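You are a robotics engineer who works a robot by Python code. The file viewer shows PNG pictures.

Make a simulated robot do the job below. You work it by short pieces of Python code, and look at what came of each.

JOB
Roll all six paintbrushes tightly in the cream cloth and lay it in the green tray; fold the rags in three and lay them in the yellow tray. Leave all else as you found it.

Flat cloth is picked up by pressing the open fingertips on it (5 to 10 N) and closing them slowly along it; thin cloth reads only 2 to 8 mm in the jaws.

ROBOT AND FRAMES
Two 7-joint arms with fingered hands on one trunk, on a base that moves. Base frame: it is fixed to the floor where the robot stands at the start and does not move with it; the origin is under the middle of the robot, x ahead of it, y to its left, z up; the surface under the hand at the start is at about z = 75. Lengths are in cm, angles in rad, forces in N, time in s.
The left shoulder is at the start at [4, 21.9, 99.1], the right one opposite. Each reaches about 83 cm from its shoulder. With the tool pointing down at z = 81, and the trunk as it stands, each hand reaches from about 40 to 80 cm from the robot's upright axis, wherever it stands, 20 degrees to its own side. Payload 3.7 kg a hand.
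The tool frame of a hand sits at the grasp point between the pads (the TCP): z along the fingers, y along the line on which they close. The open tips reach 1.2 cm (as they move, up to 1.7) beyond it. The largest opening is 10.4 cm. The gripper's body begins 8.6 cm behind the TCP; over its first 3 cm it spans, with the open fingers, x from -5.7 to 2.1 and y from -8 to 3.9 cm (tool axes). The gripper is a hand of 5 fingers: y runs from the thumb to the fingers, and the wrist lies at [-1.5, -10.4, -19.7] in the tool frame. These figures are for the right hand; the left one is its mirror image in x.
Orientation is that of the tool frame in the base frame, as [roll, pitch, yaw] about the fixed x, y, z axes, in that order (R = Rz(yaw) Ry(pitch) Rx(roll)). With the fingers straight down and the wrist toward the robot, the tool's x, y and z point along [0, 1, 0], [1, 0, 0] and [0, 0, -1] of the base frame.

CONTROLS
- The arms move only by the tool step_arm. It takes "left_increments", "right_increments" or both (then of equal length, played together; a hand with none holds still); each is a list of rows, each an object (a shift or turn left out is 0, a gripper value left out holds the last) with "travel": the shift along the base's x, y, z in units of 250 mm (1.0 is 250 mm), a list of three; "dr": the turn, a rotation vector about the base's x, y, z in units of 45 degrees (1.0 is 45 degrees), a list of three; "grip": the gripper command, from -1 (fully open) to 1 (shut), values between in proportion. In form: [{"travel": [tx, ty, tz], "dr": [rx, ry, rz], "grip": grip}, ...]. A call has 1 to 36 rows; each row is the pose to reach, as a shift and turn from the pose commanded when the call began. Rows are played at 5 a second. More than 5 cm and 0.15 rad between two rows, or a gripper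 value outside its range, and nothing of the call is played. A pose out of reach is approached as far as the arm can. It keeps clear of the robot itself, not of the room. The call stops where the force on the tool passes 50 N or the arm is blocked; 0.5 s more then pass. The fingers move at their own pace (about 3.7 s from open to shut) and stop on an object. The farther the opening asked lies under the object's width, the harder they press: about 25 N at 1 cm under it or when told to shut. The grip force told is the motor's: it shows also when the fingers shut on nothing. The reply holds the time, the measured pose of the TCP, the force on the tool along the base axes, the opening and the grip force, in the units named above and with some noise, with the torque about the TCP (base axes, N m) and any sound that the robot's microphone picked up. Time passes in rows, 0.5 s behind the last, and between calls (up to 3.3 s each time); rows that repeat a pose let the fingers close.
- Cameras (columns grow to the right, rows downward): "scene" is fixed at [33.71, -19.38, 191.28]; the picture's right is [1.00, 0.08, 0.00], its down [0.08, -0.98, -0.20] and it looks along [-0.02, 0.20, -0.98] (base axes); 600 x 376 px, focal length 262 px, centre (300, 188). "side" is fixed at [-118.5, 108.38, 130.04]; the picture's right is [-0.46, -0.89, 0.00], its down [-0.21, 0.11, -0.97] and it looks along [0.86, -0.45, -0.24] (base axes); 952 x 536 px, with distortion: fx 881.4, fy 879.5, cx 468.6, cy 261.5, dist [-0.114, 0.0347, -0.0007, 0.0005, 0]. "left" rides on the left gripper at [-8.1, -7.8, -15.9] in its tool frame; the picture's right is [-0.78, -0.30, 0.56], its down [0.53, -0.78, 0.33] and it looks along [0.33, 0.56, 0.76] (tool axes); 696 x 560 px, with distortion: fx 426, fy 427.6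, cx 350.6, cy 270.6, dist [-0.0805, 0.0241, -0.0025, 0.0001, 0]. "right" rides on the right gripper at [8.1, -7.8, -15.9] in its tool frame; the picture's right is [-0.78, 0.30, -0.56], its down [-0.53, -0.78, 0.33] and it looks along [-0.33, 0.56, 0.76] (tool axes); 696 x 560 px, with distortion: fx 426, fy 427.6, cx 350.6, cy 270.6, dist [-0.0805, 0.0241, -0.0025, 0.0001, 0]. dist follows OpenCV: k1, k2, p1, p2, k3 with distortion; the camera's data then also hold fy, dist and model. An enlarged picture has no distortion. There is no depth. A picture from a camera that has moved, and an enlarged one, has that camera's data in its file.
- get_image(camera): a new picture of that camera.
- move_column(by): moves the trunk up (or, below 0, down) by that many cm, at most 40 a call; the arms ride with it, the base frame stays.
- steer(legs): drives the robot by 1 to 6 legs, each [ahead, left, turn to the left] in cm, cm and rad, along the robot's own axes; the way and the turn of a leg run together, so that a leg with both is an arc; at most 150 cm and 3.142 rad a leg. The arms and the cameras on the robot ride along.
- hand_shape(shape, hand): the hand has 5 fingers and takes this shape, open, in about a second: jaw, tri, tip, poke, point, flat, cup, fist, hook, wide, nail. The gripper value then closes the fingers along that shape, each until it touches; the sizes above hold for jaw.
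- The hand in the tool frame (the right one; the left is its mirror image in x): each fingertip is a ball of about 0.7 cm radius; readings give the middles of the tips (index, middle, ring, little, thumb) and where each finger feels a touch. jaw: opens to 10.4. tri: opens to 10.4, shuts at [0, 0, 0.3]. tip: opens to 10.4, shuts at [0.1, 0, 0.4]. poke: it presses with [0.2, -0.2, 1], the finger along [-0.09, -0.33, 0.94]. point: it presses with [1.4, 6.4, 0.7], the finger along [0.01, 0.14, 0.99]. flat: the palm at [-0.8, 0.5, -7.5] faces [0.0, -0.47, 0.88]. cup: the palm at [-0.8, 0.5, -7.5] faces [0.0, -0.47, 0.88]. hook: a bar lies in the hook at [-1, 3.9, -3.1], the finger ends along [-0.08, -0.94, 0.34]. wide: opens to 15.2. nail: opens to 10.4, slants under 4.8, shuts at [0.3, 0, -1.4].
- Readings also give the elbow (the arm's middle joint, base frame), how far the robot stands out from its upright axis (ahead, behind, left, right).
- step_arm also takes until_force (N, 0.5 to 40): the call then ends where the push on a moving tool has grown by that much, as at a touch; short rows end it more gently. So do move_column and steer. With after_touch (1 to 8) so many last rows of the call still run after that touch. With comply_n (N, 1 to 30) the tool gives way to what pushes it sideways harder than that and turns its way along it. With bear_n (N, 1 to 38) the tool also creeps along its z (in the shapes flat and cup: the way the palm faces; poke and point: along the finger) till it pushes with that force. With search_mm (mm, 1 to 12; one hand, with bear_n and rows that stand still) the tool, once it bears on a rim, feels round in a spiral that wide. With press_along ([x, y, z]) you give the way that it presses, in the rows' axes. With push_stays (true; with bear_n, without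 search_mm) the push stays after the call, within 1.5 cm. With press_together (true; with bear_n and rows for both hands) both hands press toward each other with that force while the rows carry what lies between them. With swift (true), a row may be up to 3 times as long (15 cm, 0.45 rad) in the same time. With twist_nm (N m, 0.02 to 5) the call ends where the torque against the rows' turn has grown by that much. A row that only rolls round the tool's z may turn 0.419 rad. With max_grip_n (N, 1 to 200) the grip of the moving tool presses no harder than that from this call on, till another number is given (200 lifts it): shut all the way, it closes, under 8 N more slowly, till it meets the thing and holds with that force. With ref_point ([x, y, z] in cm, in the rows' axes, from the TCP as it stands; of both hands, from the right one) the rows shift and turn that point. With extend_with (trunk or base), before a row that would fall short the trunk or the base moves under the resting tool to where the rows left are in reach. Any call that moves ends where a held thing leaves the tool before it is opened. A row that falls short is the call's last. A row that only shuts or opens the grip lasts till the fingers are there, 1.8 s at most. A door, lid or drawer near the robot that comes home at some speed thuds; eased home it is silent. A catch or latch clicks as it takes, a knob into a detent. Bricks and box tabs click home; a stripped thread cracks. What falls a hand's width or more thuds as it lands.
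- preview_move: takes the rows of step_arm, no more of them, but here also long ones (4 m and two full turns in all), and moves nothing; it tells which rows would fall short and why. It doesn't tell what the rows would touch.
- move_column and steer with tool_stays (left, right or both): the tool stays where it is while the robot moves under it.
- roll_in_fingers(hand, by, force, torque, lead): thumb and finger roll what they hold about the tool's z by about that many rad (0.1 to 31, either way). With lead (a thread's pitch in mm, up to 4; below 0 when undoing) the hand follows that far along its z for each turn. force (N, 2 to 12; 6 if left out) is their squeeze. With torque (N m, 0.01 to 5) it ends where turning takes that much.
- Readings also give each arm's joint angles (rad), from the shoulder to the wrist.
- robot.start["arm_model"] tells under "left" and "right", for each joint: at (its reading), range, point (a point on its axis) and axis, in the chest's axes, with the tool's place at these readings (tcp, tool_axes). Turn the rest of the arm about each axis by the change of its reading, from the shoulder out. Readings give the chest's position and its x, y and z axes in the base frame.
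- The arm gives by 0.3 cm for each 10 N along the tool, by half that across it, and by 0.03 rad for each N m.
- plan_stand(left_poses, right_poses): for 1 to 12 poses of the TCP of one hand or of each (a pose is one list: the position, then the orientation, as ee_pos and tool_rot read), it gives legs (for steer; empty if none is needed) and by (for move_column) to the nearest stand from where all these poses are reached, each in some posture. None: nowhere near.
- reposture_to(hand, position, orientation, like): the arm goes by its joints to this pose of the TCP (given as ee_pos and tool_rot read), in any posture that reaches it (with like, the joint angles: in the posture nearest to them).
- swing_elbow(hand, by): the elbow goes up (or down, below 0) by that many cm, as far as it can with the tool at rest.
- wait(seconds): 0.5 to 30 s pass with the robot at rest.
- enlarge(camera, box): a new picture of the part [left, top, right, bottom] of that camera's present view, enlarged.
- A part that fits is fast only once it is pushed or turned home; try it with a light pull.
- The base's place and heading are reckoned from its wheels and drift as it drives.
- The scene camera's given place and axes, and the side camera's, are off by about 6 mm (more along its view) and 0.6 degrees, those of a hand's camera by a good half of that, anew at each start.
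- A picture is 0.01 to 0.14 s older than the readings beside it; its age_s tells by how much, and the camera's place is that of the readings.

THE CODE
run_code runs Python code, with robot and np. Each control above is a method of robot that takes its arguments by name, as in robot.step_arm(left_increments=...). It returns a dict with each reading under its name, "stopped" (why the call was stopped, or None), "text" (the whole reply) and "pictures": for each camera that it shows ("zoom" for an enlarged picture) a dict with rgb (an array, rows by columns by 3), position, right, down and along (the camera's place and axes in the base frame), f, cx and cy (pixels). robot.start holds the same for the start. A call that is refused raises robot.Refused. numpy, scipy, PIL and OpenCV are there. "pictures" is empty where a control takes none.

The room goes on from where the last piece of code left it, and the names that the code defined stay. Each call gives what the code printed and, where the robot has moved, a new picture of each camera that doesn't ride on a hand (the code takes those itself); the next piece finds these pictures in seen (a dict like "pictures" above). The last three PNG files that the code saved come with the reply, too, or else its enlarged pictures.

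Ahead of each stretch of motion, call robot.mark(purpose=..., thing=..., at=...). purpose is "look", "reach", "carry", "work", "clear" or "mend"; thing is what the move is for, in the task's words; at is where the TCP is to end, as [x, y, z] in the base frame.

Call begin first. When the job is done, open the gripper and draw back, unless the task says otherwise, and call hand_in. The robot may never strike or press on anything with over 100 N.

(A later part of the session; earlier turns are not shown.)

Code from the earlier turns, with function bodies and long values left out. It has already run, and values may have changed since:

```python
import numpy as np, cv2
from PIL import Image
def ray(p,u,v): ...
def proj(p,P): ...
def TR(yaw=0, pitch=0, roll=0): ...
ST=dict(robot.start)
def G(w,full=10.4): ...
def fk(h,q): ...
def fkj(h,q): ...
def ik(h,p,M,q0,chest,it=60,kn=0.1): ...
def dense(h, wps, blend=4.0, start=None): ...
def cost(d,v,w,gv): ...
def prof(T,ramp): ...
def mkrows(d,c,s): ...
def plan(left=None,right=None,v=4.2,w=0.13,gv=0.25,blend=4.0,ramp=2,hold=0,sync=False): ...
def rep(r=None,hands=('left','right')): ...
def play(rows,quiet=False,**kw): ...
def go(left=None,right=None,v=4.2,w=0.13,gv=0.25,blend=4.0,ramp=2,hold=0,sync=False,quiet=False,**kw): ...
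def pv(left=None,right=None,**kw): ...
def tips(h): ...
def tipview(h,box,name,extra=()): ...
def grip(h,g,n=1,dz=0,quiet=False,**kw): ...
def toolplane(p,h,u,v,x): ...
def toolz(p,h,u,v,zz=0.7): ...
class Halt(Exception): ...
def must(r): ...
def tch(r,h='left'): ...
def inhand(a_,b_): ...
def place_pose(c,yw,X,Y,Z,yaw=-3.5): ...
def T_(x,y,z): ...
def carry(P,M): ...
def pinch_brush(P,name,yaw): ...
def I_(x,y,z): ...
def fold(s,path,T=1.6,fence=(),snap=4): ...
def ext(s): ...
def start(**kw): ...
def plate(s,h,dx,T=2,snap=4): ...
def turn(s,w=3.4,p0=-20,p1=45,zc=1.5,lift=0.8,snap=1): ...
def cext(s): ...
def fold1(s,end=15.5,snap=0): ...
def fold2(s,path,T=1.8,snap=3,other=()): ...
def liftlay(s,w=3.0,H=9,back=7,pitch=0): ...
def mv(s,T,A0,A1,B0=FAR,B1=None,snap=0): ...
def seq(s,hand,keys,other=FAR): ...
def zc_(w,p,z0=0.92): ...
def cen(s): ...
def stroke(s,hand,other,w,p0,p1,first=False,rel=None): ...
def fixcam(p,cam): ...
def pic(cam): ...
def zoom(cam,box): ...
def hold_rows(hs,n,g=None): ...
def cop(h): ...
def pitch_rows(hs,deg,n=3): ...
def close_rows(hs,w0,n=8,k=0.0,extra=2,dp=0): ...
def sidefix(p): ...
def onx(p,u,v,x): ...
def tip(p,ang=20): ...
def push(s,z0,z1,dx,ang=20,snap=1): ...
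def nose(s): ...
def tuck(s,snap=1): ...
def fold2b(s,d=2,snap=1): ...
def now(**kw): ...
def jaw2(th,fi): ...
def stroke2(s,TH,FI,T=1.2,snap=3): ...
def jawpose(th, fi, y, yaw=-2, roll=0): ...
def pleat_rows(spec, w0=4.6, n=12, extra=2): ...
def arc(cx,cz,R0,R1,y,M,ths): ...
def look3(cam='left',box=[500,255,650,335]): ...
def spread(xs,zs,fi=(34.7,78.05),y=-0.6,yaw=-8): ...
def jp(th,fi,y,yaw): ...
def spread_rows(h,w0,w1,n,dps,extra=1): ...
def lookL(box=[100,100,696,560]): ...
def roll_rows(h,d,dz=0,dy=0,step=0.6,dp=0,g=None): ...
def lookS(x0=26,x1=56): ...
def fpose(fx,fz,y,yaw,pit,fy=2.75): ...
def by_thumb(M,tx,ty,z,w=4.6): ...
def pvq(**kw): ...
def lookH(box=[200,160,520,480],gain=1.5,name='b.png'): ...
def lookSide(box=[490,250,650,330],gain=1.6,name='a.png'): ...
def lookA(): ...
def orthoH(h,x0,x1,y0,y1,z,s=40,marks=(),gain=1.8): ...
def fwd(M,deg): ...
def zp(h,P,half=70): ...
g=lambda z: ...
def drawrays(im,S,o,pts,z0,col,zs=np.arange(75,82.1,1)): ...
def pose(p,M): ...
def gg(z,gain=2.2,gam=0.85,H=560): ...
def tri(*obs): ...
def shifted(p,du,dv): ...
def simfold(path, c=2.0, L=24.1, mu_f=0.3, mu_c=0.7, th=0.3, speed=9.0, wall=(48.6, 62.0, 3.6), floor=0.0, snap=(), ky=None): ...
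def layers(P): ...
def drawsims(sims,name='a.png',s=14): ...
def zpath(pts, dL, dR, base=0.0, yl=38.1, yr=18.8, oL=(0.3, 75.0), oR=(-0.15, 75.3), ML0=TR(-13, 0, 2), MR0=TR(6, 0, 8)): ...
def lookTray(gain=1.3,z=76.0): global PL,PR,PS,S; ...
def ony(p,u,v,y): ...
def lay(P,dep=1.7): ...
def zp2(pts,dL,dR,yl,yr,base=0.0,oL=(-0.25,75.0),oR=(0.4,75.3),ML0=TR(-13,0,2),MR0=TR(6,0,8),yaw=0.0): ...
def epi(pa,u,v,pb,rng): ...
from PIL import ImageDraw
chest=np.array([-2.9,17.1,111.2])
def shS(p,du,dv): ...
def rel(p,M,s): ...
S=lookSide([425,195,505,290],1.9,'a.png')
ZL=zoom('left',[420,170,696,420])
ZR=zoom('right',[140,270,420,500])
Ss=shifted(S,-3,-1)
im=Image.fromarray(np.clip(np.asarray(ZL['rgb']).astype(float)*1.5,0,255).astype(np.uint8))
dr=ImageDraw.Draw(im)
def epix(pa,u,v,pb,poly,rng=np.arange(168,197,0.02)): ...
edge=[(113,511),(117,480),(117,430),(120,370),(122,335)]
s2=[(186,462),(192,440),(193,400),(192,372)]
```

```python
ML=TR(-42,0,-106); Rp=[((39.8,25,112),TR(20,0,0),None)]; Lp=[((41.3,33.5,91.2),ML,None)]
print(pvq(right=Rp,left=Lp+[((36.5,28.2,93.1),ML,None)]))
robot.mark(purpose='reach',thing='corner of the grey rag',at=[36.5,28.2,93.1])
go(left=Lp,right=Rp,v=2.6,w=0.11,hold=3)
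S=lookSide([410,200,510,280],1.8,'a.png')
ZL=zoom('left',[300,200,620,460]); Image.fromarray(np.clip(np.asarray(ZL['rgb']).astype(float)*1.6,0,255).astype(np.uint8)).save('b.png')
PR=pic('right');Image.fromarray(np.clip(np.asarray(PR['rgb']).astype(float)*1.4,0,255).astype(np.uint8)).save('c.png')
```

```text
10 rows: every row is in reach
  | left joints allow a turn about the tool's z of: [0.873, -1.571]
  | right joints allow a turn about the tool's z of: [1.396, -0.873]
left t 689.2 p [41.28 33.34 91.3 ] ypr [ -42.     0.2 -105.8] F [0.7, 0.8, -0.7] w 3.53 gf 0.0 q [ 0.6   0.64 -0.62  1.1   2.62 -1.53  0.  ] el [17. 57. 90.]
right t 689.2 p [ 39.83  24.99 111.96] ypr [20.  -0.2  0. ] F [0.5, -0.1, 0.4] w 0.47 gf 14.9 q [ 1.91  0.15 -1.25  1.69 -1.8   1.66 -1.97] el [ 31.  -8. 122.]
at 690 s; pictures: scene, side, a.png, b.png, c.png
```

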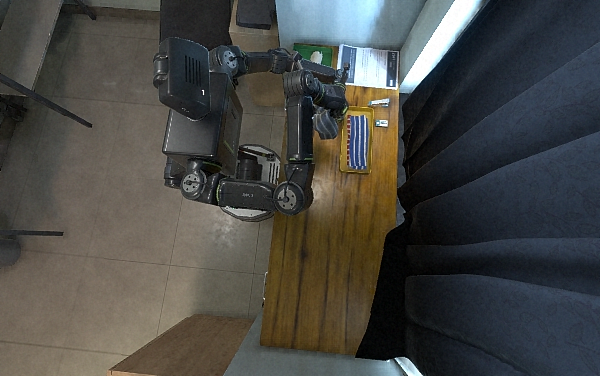

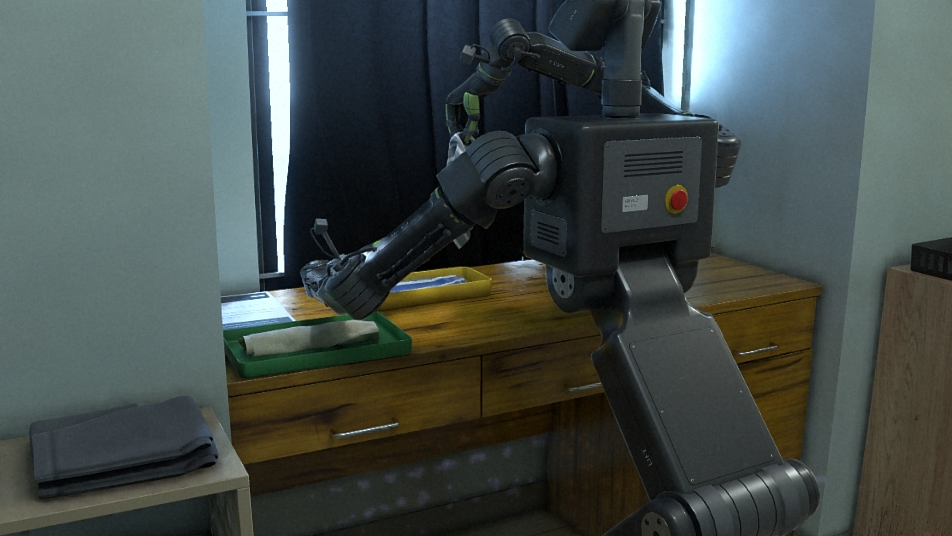

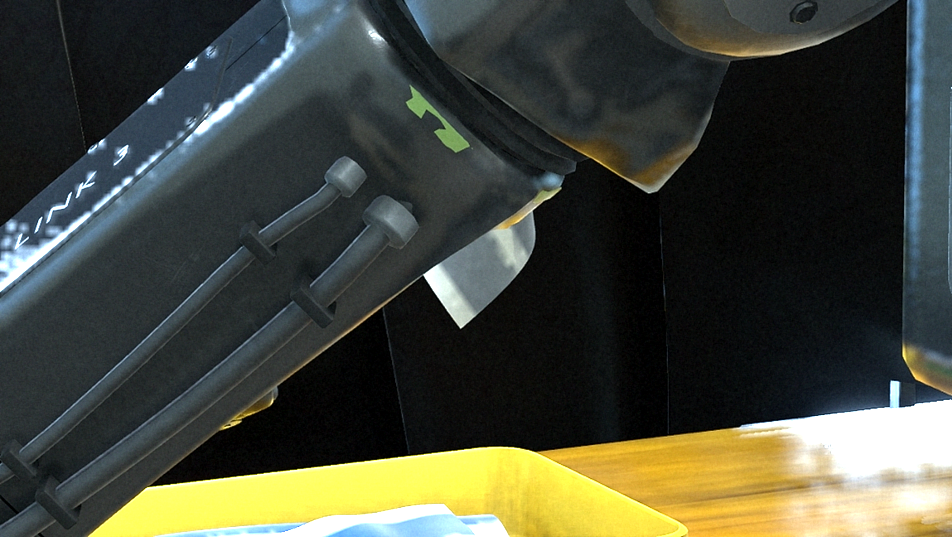

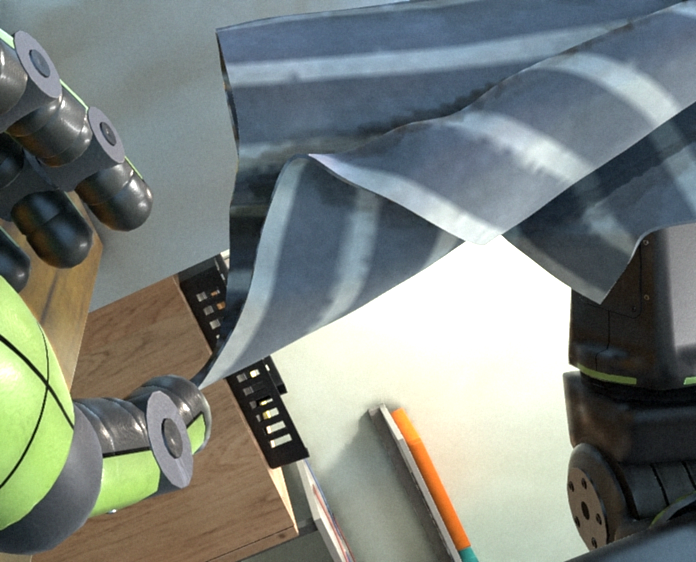

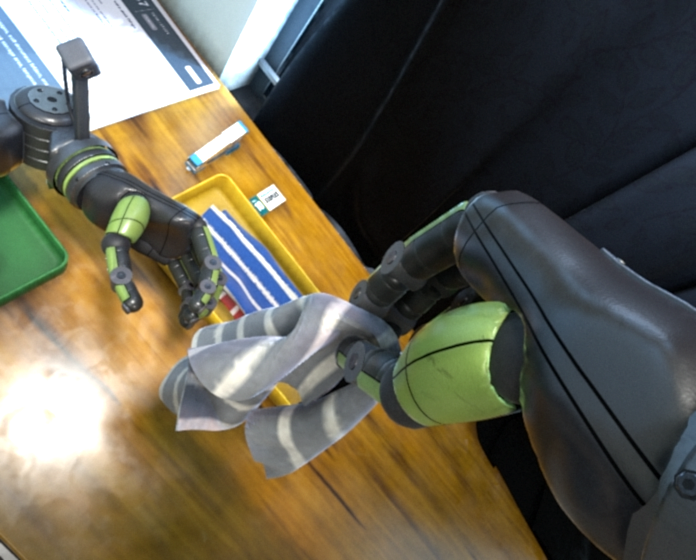

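```python
Ss=shifted(S,-3,-1)
edge=[(198,388),(215,355),(240,305),(262,230),(287,162)]
for a in [(461,328),(442,300),(425,275)]: print('edge',epix(Ss,*a,ZL,edge))
d=np.array([0.33,1.0,5.93])
print(proj(ZL,np.array([[35.8,26.85,84.1],[36.57,27.9,85.9],[38.3,28.2,87.8],[39.85,27.6,89.1],[35.84,26.8,88.3],[36.57,27.5,89.7],[36,26.9,87.25]])+d).round())
o,dd=ray(ZL,226,300)
for t in (22,24,26,28,30): print((o+dd/np.linalg.norm(dd)*t).round(1),end=' ')
```

```text
edge (array([36.19, 28.1 , 89.91]), np.float64(41.4))
edge (array([36.55, 28.56, 90.75]), np.float64(14.5))
edge (array([37.  , 28.9 , 91.47]), np.float64(0.2))
[[168. 407.]
 [217. 375.]
 [256. 295.]
 [275. 217.]
 [303. 347.]
 [344. 314.]
 [267. 358.]]
[39.5 31.  93.1] [38.8 29.1 92.9] [38.1 27.2 92.8] [37.4 25.3 92.7] [36.8 23.4 92.5]
at 690 s; pictures: none, as the robot has not moved
```

```python
pL=np.array([36.6,28.2,92.95])
go(left=[(pL,ML,None)],v=2.2,quiet=True)
ZL=zoom('left',[300,200,620,460]); Image.fromarray(np.clip(np.asarray(ZL['rgb']).astype(float)*1.6,0,255).astype(np.uint8)).save('b.png')
ZR=zoom('right',[120,270,400,500]); Image.fromarray(np.clip(np.asarray(ZR['rgb']).astype(float)*1.4,0,255).astype(np.uint8)).save('c.png'); rep(None,['left'])
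```

```text
left t 691.1 p [36.55 28.2  92.97] ypr [ -42.    -0.2 -106.3] F [0.7, 0.5, -0.6] w 3.53 gf 0.0 q [ 0.39  0.61 -0.46  1.45  2.5  -1.34  0.12] el [13. 56. 87.]
at 691 s; pictures: scene, side, b.png, c.png
```

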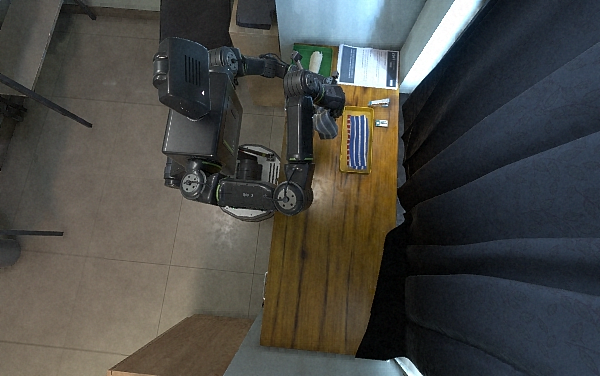

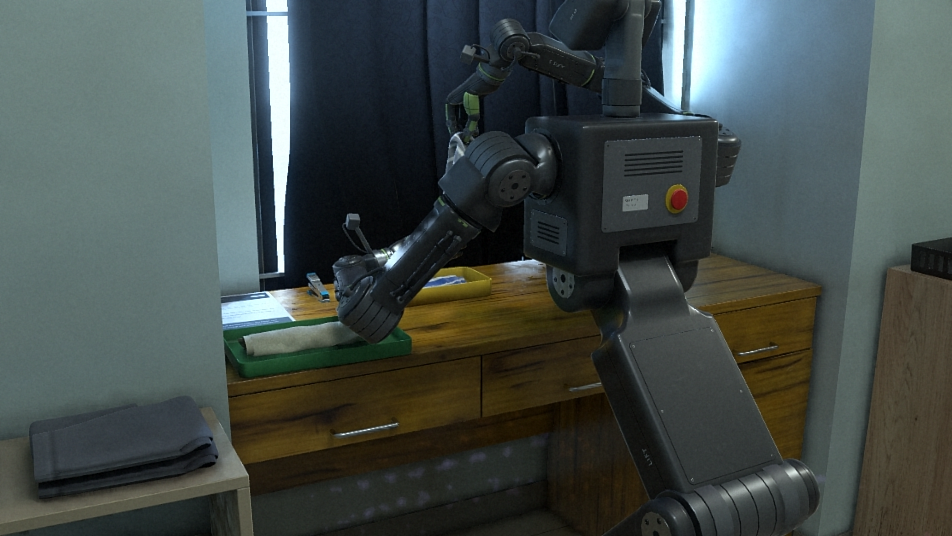

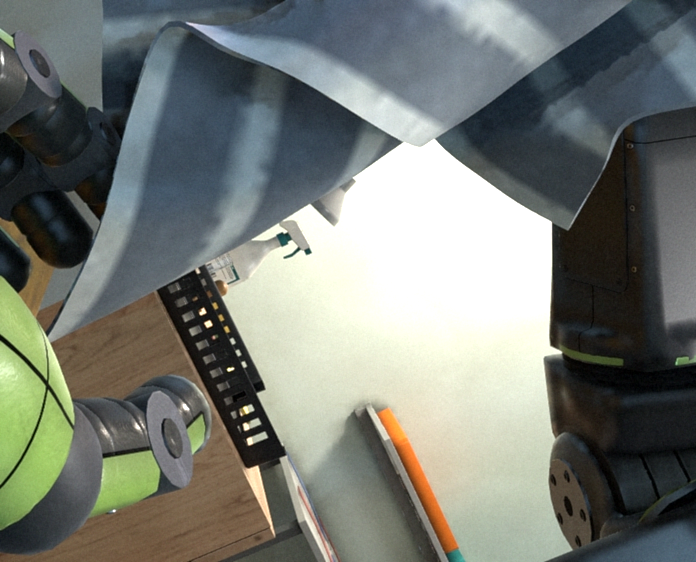

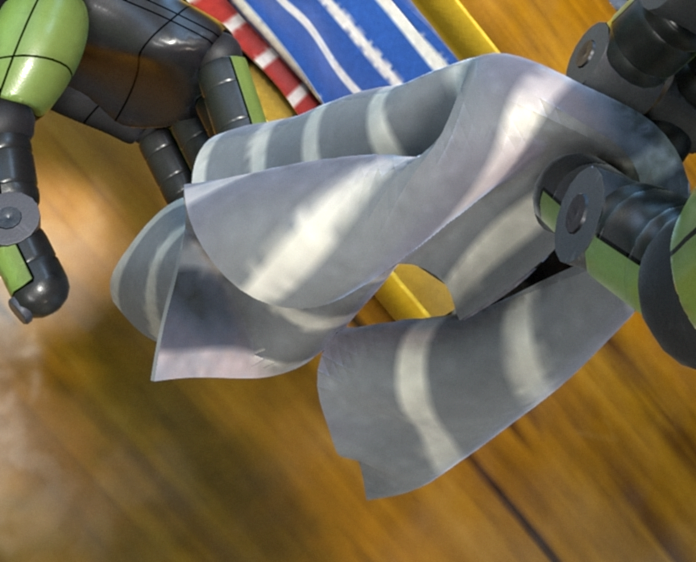

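```python
go(left=[(pL,ML,1.0)],gv=0.25,hold=3,max_grip_n=15)
ZL=zoom('left',[300,200,620,460]); Image.fromarray(np.clip(np.asarray(ZL['rgb']).astype(float)*1.6,0,255).astype(np.uint8)).save('b.png')
Lp=[((38,31,103),TR(-30,0,-66),None),((39,32.5,107),TR(-22,0,-52),None),((39.6,33.2,112),TR(-14,0,-28),None),((40,33,116.5),TR(-8,0,4),None)]
Rp=[((39.6,24.5,112.5),TR(20,0,10),None),((39.2,24,113.5),TR(20,0,18),G(3.5)),((39,15,112),TR(16,0,40),None),((40,13,96),TR(14,0,70),None)]
print(pvq(left=Lp,right=Rp))
```

```text
| left joints allow a turn about the tool's z of: [1.396, -2.094]
left t 694.2 p [36.56 28.21 92.92] ypr [ -42.1   -0.1 -105.7] F [0.8, 0.6, -0.3] w 0.0 gf 15.1 q [ 0.39  0.61 -0.47  1.45  2.5  -1.34  0.12] el [13. 56. 88.]
18 rows: every row is in reach
at 694 s; pictures: scene, side, b.png
```

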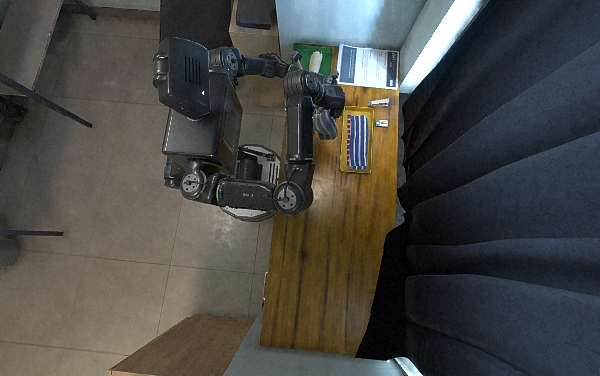

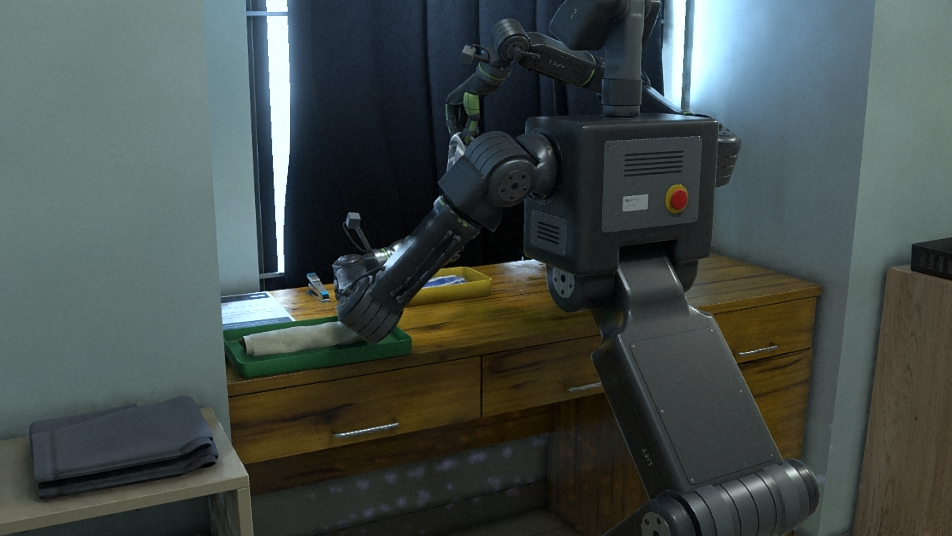

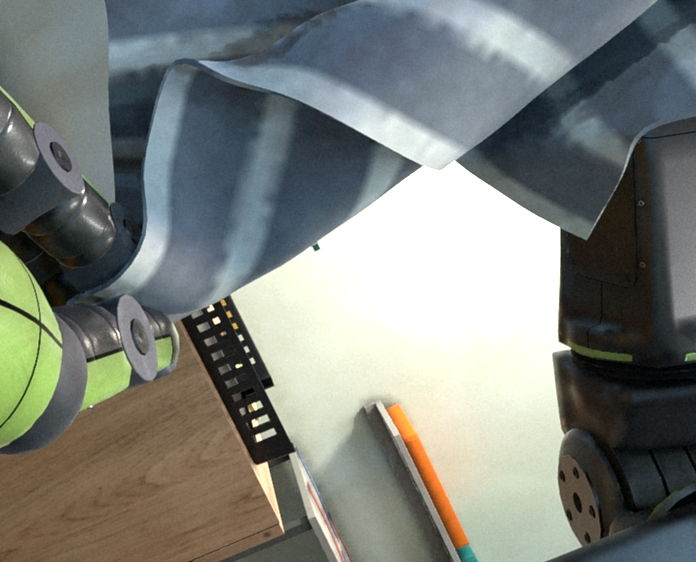

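```python
robot.mark(purpose='work',thing='grey rag, hung from one corner',at=[40,33,116.5])
go(left=Lp,right=Rp,v=3,gv=0.14,sync=True,hold=4)
S=lookSide([390,150,490,290],1.8,'a.png')
ZL=zoom('left',[340,250,696,500]); ZR=zoom('right',[0,90,340,460])
Image.fromarray(np.clip(np.hstack([ZL['rgb'],ZR['rgb']]).astype(float)*1.6,0,255).astype(np.uint8)).save('b.png')
SC=zoom('scene',[285,65,365,140])
Image.fromarray(np.clip(np.asarray(SC['rgb']).astype(float)*1.6,0,255).astype(np.uint8)).resize((1200,752),Image.LANCZOS).save('c.png')
```

```text
| left joints allow a turn about the tool's z of: [2.269, -2.094]
  | right joints allow a turn about the tool's z of: [6.283, -0.349]
left t 700.1 p [ 40.08  33.1  116.55] ypr [-8.1  0.1  3.9] F [0.1, -0.4, 0.4] w 0.0 gf 14.8 q [ 1.96  0.75 -1.15  1.92  1.48 -1.84  0.97] el [ 23.  59. 121.]
right t 700.1 p [39.96 13.04 96.03] ypr [14.  -0.2 70.1] F [-0.2, -0.7, 0.0] w 3.33 gf 0.0 q [ 0.73  0.94 -0.88  2.06 -1.52  0.5  -2.28] el [ 15. -30.  97.]
at 701 s; pictures: scene, side, a.png, b.png, c.png
```

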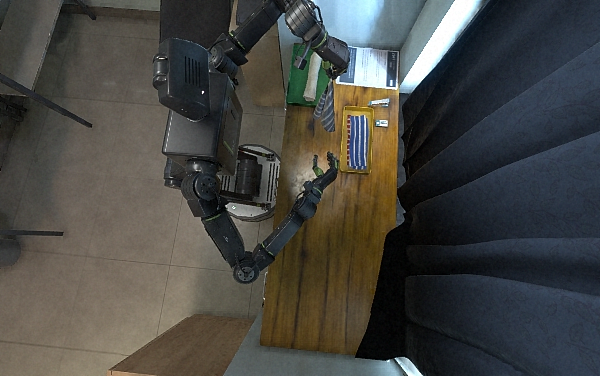

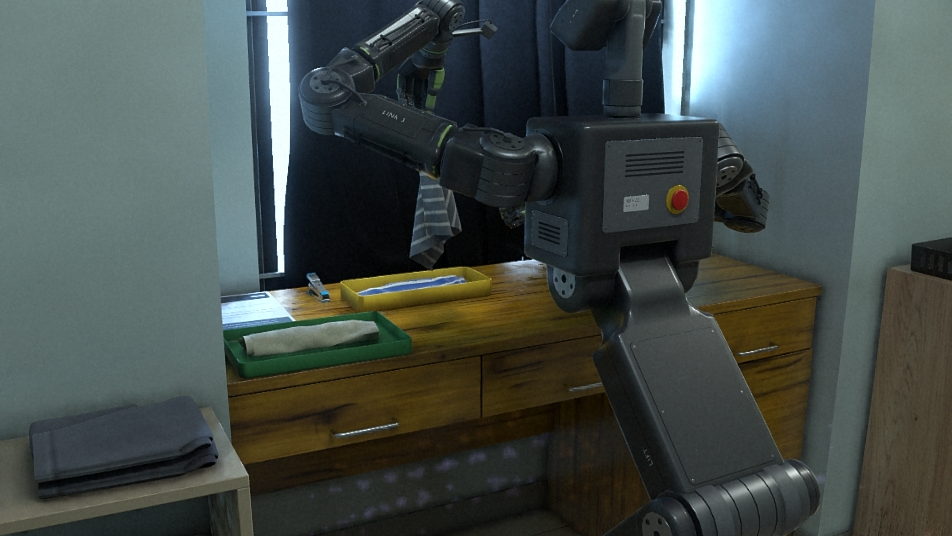

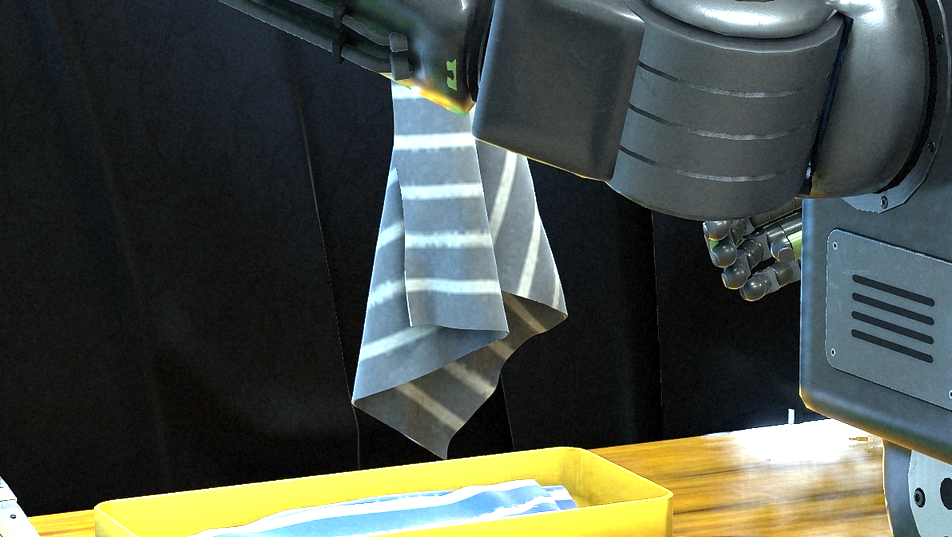

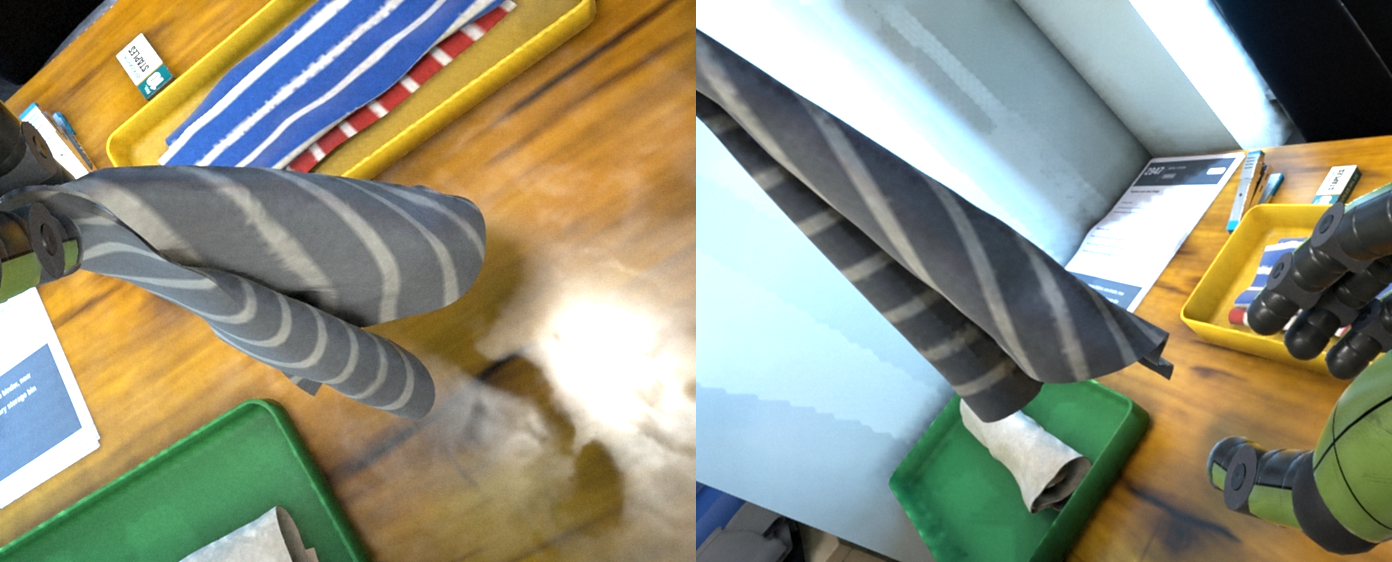

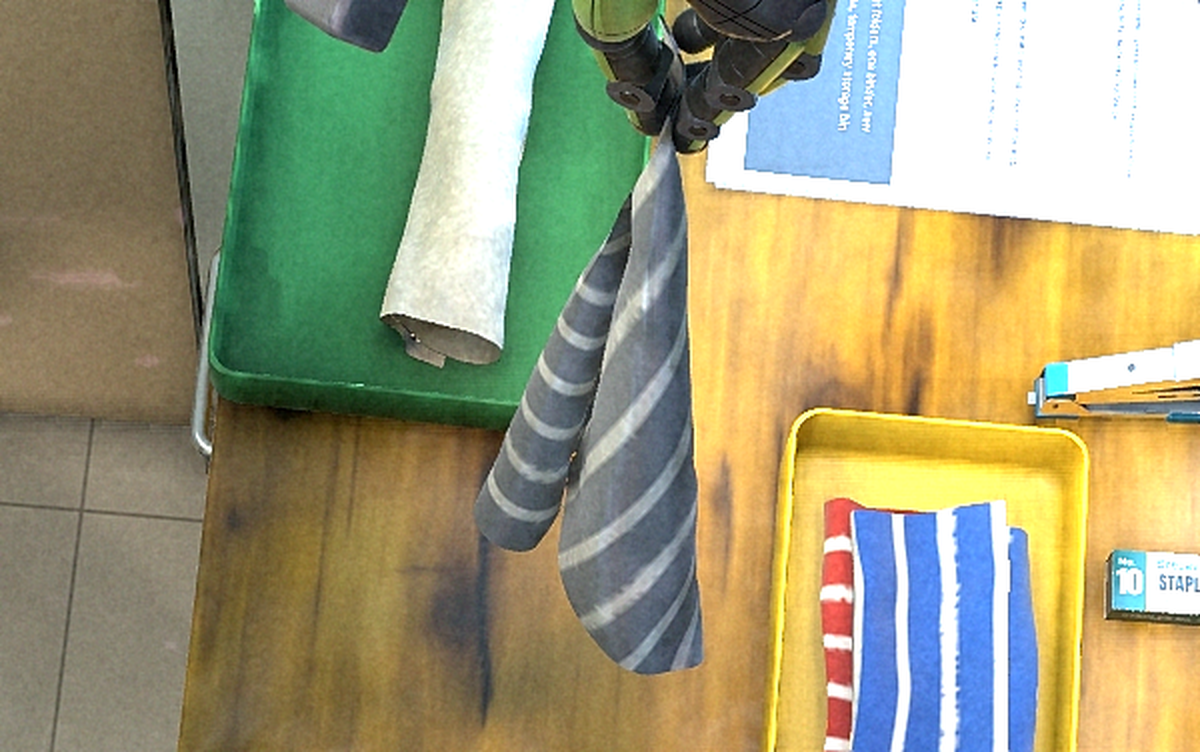

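```python
Ss=shifted(S,-3,-1)
print('B',tri((Ss,410,326),(ZL,316,395)))
print('Blobe',tri((Ss,507,334),(ZL,425,410)), 'big lobe',tri((shifted(S,-2,1.5),566,316),(SC,310,335)),'D',tri((shifted(S,-2,1.5),445,458),(ZR,1170-696,379)))
for p in ((40,36,116.5),(41,42,116),(42,46,114)):
  for yw,rl in ((-8,45),(-8,60),(-30,50),(-30,65),(10,55)):
    print(p,yw,rl,pvq(left=[(p,TR(yw,0,rl),None)])[:170])
```

```text
B (array([36.73, 36.03, 93.58]), array([0.34, 0.34]))
Blobe (array([33.89, 32.22, 93.36]), array([0.7, 0.7])) big lobe (array([41.05, 24.51, 92.63]), array([0.06, 0.06])) D (array([42.43, 31.37, 85.3 ]), array([0.27, 0.27]))
(40, 36, 116.5) -8 45 8 rows: every row is in reach
(40, 36, 116.5) -8 60 10 rows: every row is in reach
(40, 36, 116.5) -30 50 9 rows: every row is in reach
(40, 36, 116.5) -30 65 11 rows: every row is in reach
(40, 36, 116.5) 10 55 10 rows: every row is in reach
(41, 42, 116) -8 45 8 rows: every row is in reach
(41, 42, 116) -8 60 10 rows: every row is in reach
(41, 42, 116) -30 50 9 rows: every row is in reach
(41, 42, 116) -30 65 11 rows: every row is in reach
(41, 42, 116) 10 55 10 rows: every row is in reach
(42, 46, 114) -8 45 8 rows: every row is in reach
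(42, 46, 114) -8 60 10 rows: every row is in reach
(42, 46, 114) -30 50 9 rows: every row is in reach
(42, 46, 114) -30 65 11 rows: every row is in reach
(42, 46, 114) 10 55 10 rows: every row is in reach
at 704 s; pictures: scene, side
```

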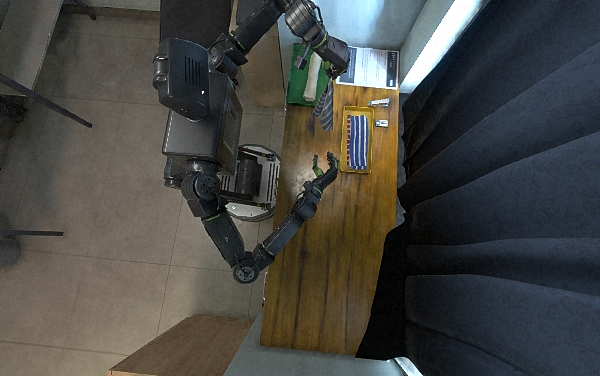

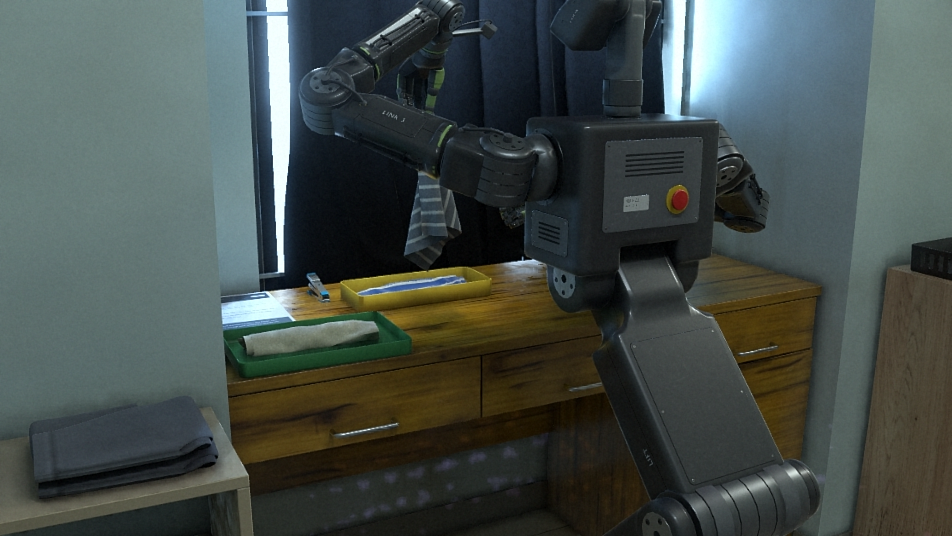

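```python
q=np.array(ST['left_joint angles'])
for p,yw,rl in (((40.5,35,116.3),-10,30),((41,37,116),-12,55)):
    q,e,m,pts=ik('left',p,TR(yw,0,rl),q,chest,kn=0.02); print(q.round(2),round(e,2),round(m,2),pts[3].round(0),pts[5].round(0))
Lp=[((41,37,116),TR(-12,0,55),None)]
print(pvq(left=Lp))
robot.mark(purpose='work',thing='grey rag, second corner let out',at=[41,37,116])
go(left=Lp,v=3,w=0.12,hold=5)
def lookAir(sb=[370,150,490,290],cb=[285,60,365,140]):
    global S,ZL,ZR,SC
    S=lookSide(sb,1.8,'a.png')
    ZL=pic('left'); ZR=zoom('right',[0,60,400,460])
    Image.fromarray(np.clip(np.hstack([ZL['rgb'],ZR['rgb'][:560]]).astype(float)*1.6,0,255).astype(np.uint8)).save('b.png')
    SC=zoom('scene',cb)
    Image.fromarray(np.clip(np.asarray(SC['rgb']).astype(float)*1.6,0,255).astype(np.uint8)).resize((1200,752),Image.LANCZOS).save('c.png')
lookAir()
```

```text
[ 2.24  0.64 -1.54  1.96  1.41 -1.85  0.83] 0.0 0.15 [ 22.  56. 128.] [ 29.  28. 134.]
[ 2.34  0.52 -1.78  2.06  1.24 -1.92  0.74] 0.0 0.08 [ 22.  53. 131.] [ 28.  24. 129.]
9 rows: every row is in reach
  | left joints allow a turn about the tool's z of: [2.443, -1.571]
left t 706.9 p [ 40.94  36.85 115.95] ypr [-11.9  -0.3  55. ] F [0.3, -0.4, 0.7] w 0.0 gf 15.2 q [ 2.5   0.48 -1.96  2.07  1.34 -1.78  0.8 ] el [ 19.  52. 134.]
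at 708 s; pictures: scene, side, a.png, b.png, c.png
```

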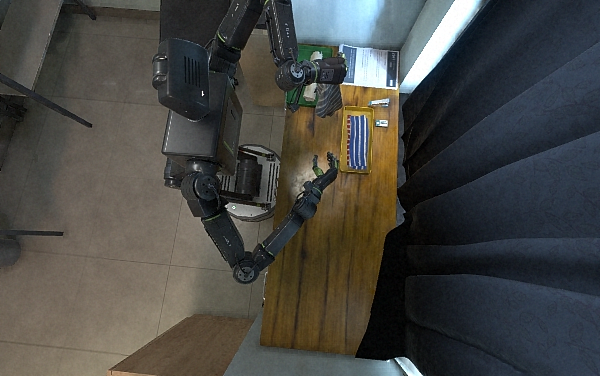

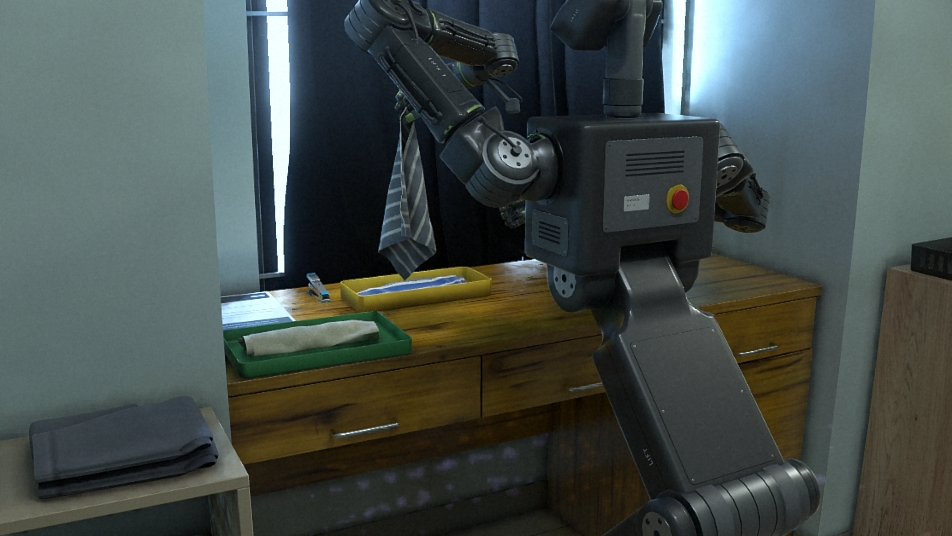

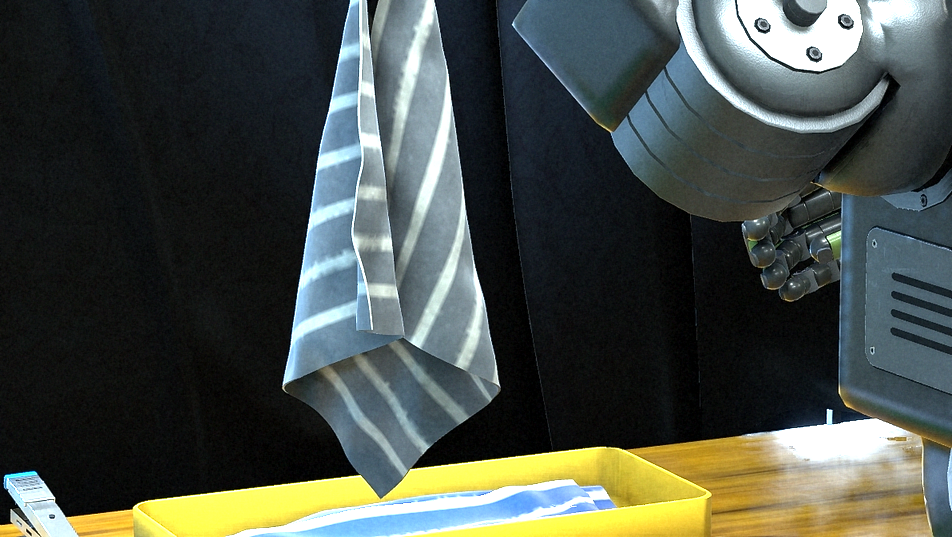

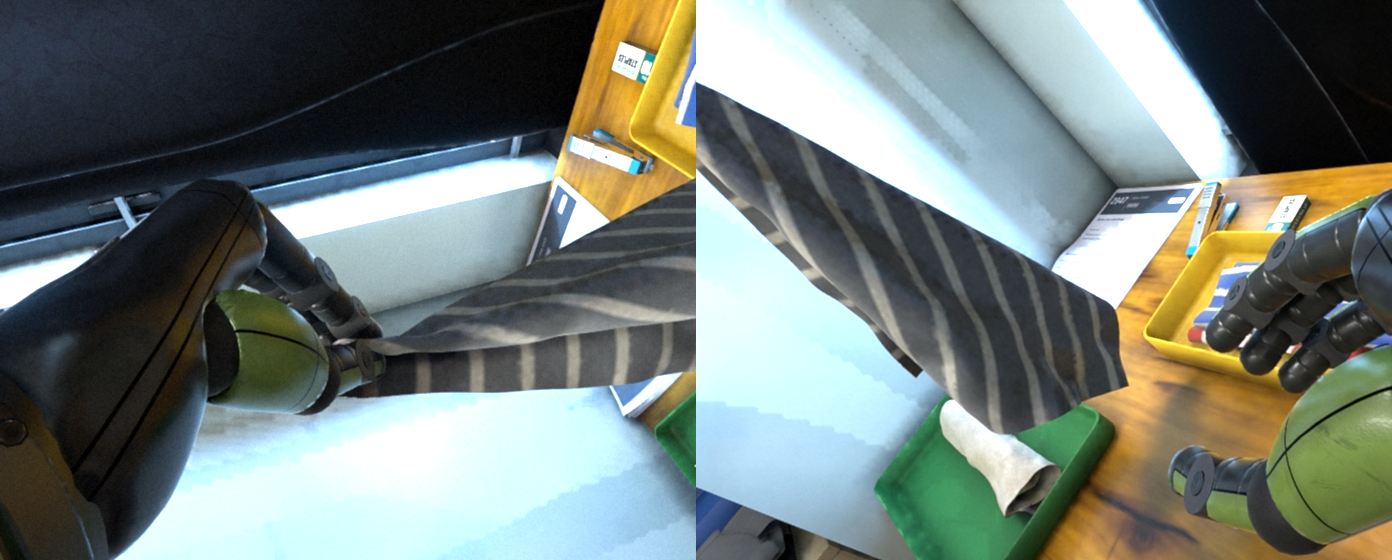

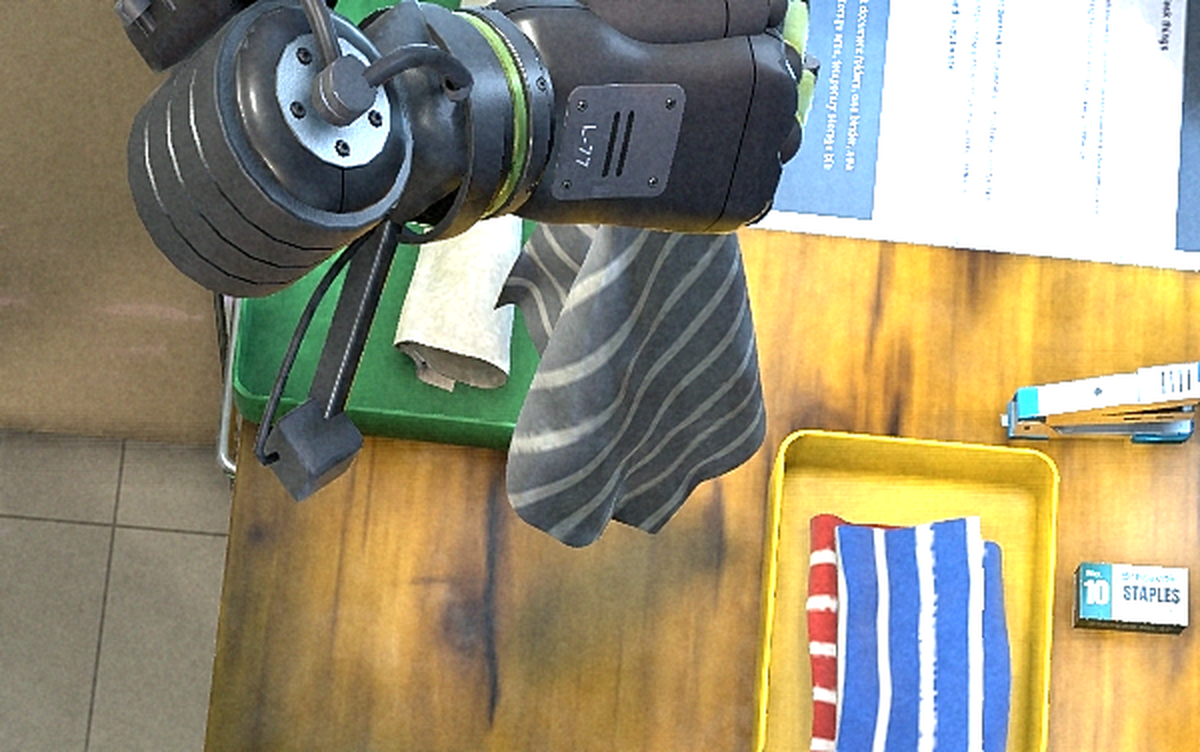

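```python
S2=lookSide([365,100,455,285],1.8,'a.png')
S3=lookSide([380,200,440,260],1.8,'c.png')
Ss=shifted(S,-3,-1)
print('B',tri((Ss,372,331),(SC,496/2,303/2)),tri((shifted(S,-2,1.5),372,331),(ZR,918-696,377)))
print('D',tri((shifted(S,-2,1.5),381,498),(ZR,1128-696,386)))
print('big lobe',tri((shifted(S,-2,1.5),499,388),(ZR,1012-696,433)))
for p in ((40,30,116),(36,32,114),(44,34,112)):
  for yw,rl in ((20,55),(40,55),(60,55),(40,40),(70,30),(90,10)):
    print(p,yw,rl,pvq(left=[(p,TR(yw,0,rl),None)])[:140])
```

```text
B (array([34.64, 40.87, 94.05]), array([0.07, 0.07])) (array([36.06, 40.62, 94.51]), array([0.25, 0.25]))
D (array([43.93, 36.51, 82.88]), array([0.26, 0.26]))
big lobe (array([36.13, 33.28, 90.51]), array([0.01, 0.01]))
(40, 30, 116) 20 55 7 rows: every row is in reach
(40, 30, 116) 40 55 9 rows: every row is in reach
(40, 30, 116) 60 55 12 rows: left hand would fall short: row 10, 11, 12 (row 10: joint 3, 6 at its end (1 is at the shoulder); short by 0.7 cm and 0.122 rad; no
(40, 30, 116) 40 40 10 rows: every row is in reach
(40, 30, 116) 70 30 14 rows: every row is in reach
(40, 30, 116) 90 10 17 rows: every row is in reach
(36, 32, 114) 20 55 7 rows: every row is in reach
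(36, 32, 114) 40 55 9 rows: every row is in reach
(36, 32, 114) 60 55 12 rows: left hand would fall short: row 11, 12 (row 11: joint 3, 6 at its end (1 is at the shoulder); short by 0.5 cm and 0.087 rad; the la
(36, 32, 114) 40 40 10 rows: every row is in reach
(36, 32, 114) 70 30 14 rows: every row is in reach
(36, 32, 114) 90 10 17 rows: every row is in reach
(44, 34, 112) 20 55 7 rows: every row is in reach
(44, 34, 112) 40 55 9 rows: every row is in reach
(44, 34, 112) 60 55 12 rows: left hand would fall short: row 10, 11, 12 (row 10: joint 3, 6 at its end (1 is at the shoulder); short by 0.3 cm and 0.07 rad; no 
(44, 34, 112) 40 40 10 rows: every row is in reach
(44, 34, 112) 70 30 14 rows: every row is in reach
(44, 34, 112) 90 10 17 rows: every row is in reach
at 709 s; pictures: scene, side, a.png, c.png
```

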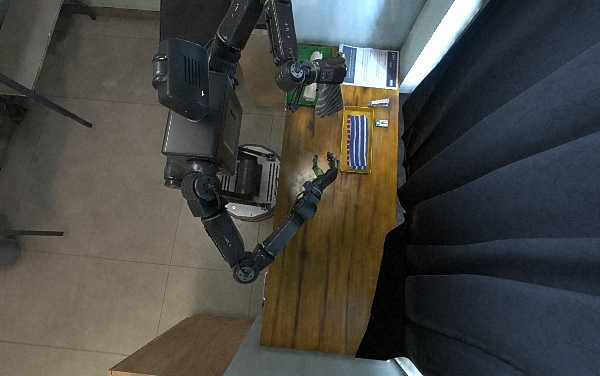

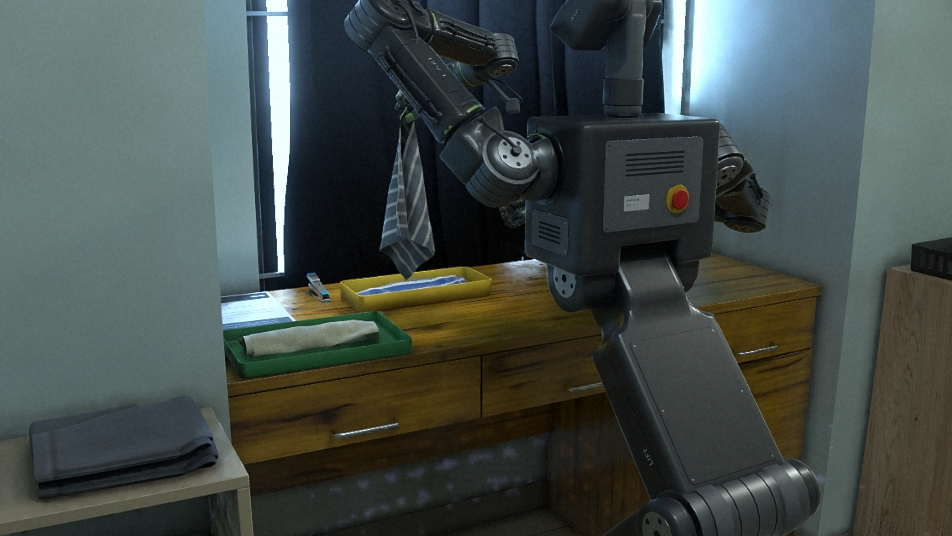

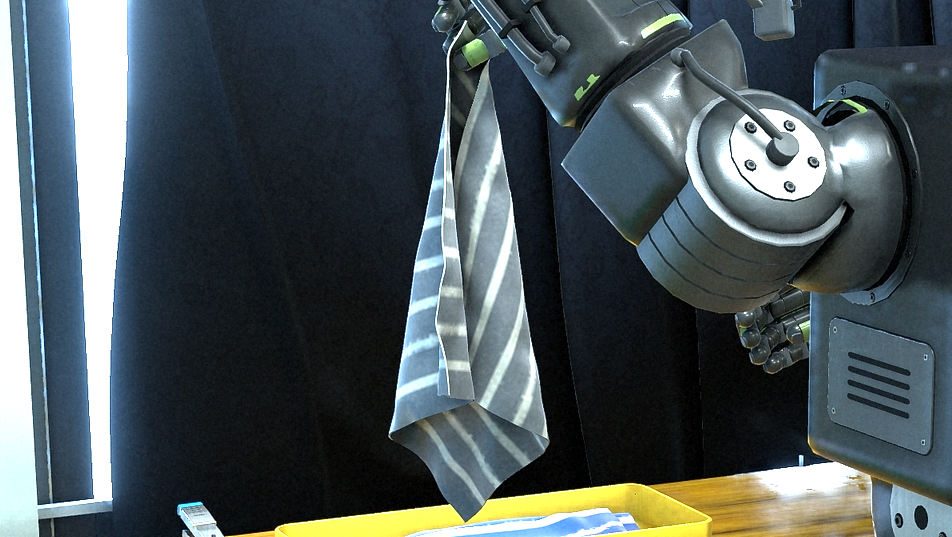

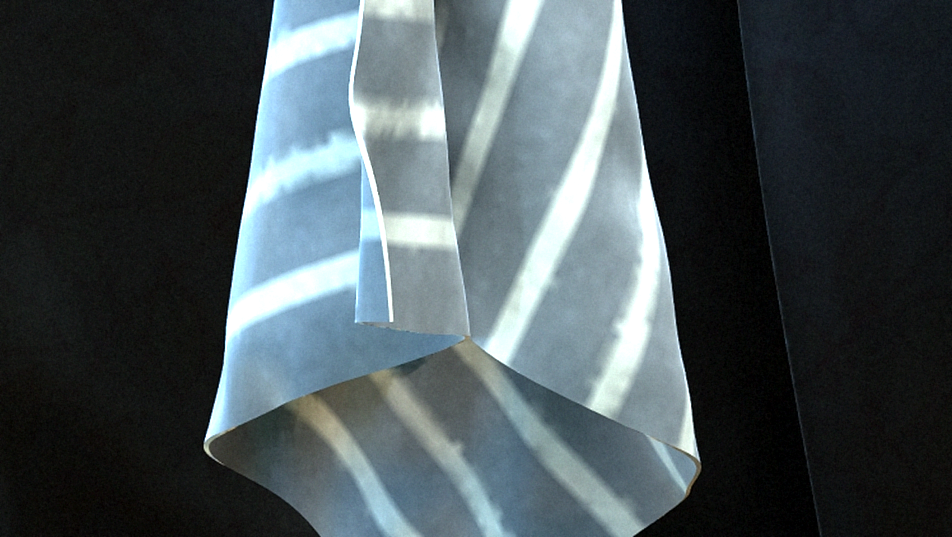

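```python
for pl_,ywl in (((46,28,116),45),((46,24,116),45),((48,26,115),48)):
  for ywr in (-25,-40):
    MR=TR(ywr,0,86); f=MR[:,2]; pin=np.array(pl_)+[-5,-1.2,-18.8]
    Lp=[(pl_,TR(ywl,0,50),None)]; Rp=[(pin-8*f,MR,G(2.8)),(pin,MR,None)]
    print(pl_,ywl,ywr,pvq(left=Lp,right=Rp)[:200])
    q,e,m,pts=ik('right',pin-8*f,MR,np.array(ST['right_joint angles']),chest,kn=0.02); print('   R',q.round(2),round(e,2),pts[3].round(0),pts[5].round(0))
q,e,m,pts=ik('left',(46,26,116),TR(45,0,50),np.array(ST['left_joint angles']),chest,kn=0.02); print('   L',q.round(2),round(e,2),pts[3].round(0),pts[5].round(0))
```

```text
(46, 28, 116) 45 -25 10 rows: left hand would fall short: row 10 (row 10: joint 3, 6 at its end (1 is at the shoulder); short by 0.6 cm and 0.052 rad; the last pose is in reach with the trunk moved by 10.0 cm; with extend
   R [-0.28 -0.36 -0.34  2.41 -2.86  0.84 -2.23] 0.53 [-5.  7. 82.] [20.  6. 98.]
(46, 28, 116) 45 -40 12 rows: left hand would fall short: row 12 (row 12: joint 3, 6 at its end (1 is at the shoulder); short by 0.6 cm and 0.052 rad; the last pose is in reach with the trunk moved by 10.0 cm; with extend
   R [-0.73 -0.4  -0.56  2.42 -2.86  0.53 -2.57] 8.79 [-17.   8.  89.] [12. 10. 94.]
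(46, 24, 116) 45 -25 10 rows: left hand would fall short: row 8, 9, 10 (row 8: the arm would meet the robot's body; short by 0.6 cm and 0.052 rad; no clear posture reaches the last pose from here; it does with the base 0.
   R [-0.19 -0.07 -0.29  2.46 -2.86  0.83 -1.94] 0.1 [-3. -2. 80.] [20.  2. 98.]
(46, 24, 116) 45 -40 12 rows: left hand would fall short: row 10, 11, 12 (row 10: the arm would meet the robot's body; short by 1.0 cm and 0.07 rad; no clear posture reaches the last pose from here; it does with the base 
   R [-0.63 -0.4  -0.44  2.49 -2.86  0.62 -2.45] 5.43 [-14.   8.  87.] [14.  7. 96.]
(48, 26, 115) 48 -25 11 rows: left hand would fall short: row 9, 10, 11 (row 9: joint 6 at its end (1 is at the shoulder); short by 0.5 cm and 0.035 rad; no clear posture reaches the last pose from here; it does with the 
   R [-0.17 -0.16 -0.3   2.36 -2.86  0.8  -2.02] 0.21 [-2.  1. 80.] [22.  4. 97.]
(48, 26, 115) 48 -40 12 rows: left hand would fall short: row 10, 11, 12 (row 10: joint 6 at its end (1 is at the shoulder); short by 0.6 cm and 0.052 rad; no clear posture reaches the last pose from here; it does with th
   R [-0.57 -0.4  -0.43  2.4  -2.86  0.58 -2.46] 6.28 [-13.   8.  86.] [15.  8. 94.]
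   L [ 2.23 -0.4  -2.57  0.61  2.   -2.01  0.83] 3.59 [ 25.  25. 128.] [ 48.   8. 130.]
at 709 s; pictures: scene, side
```

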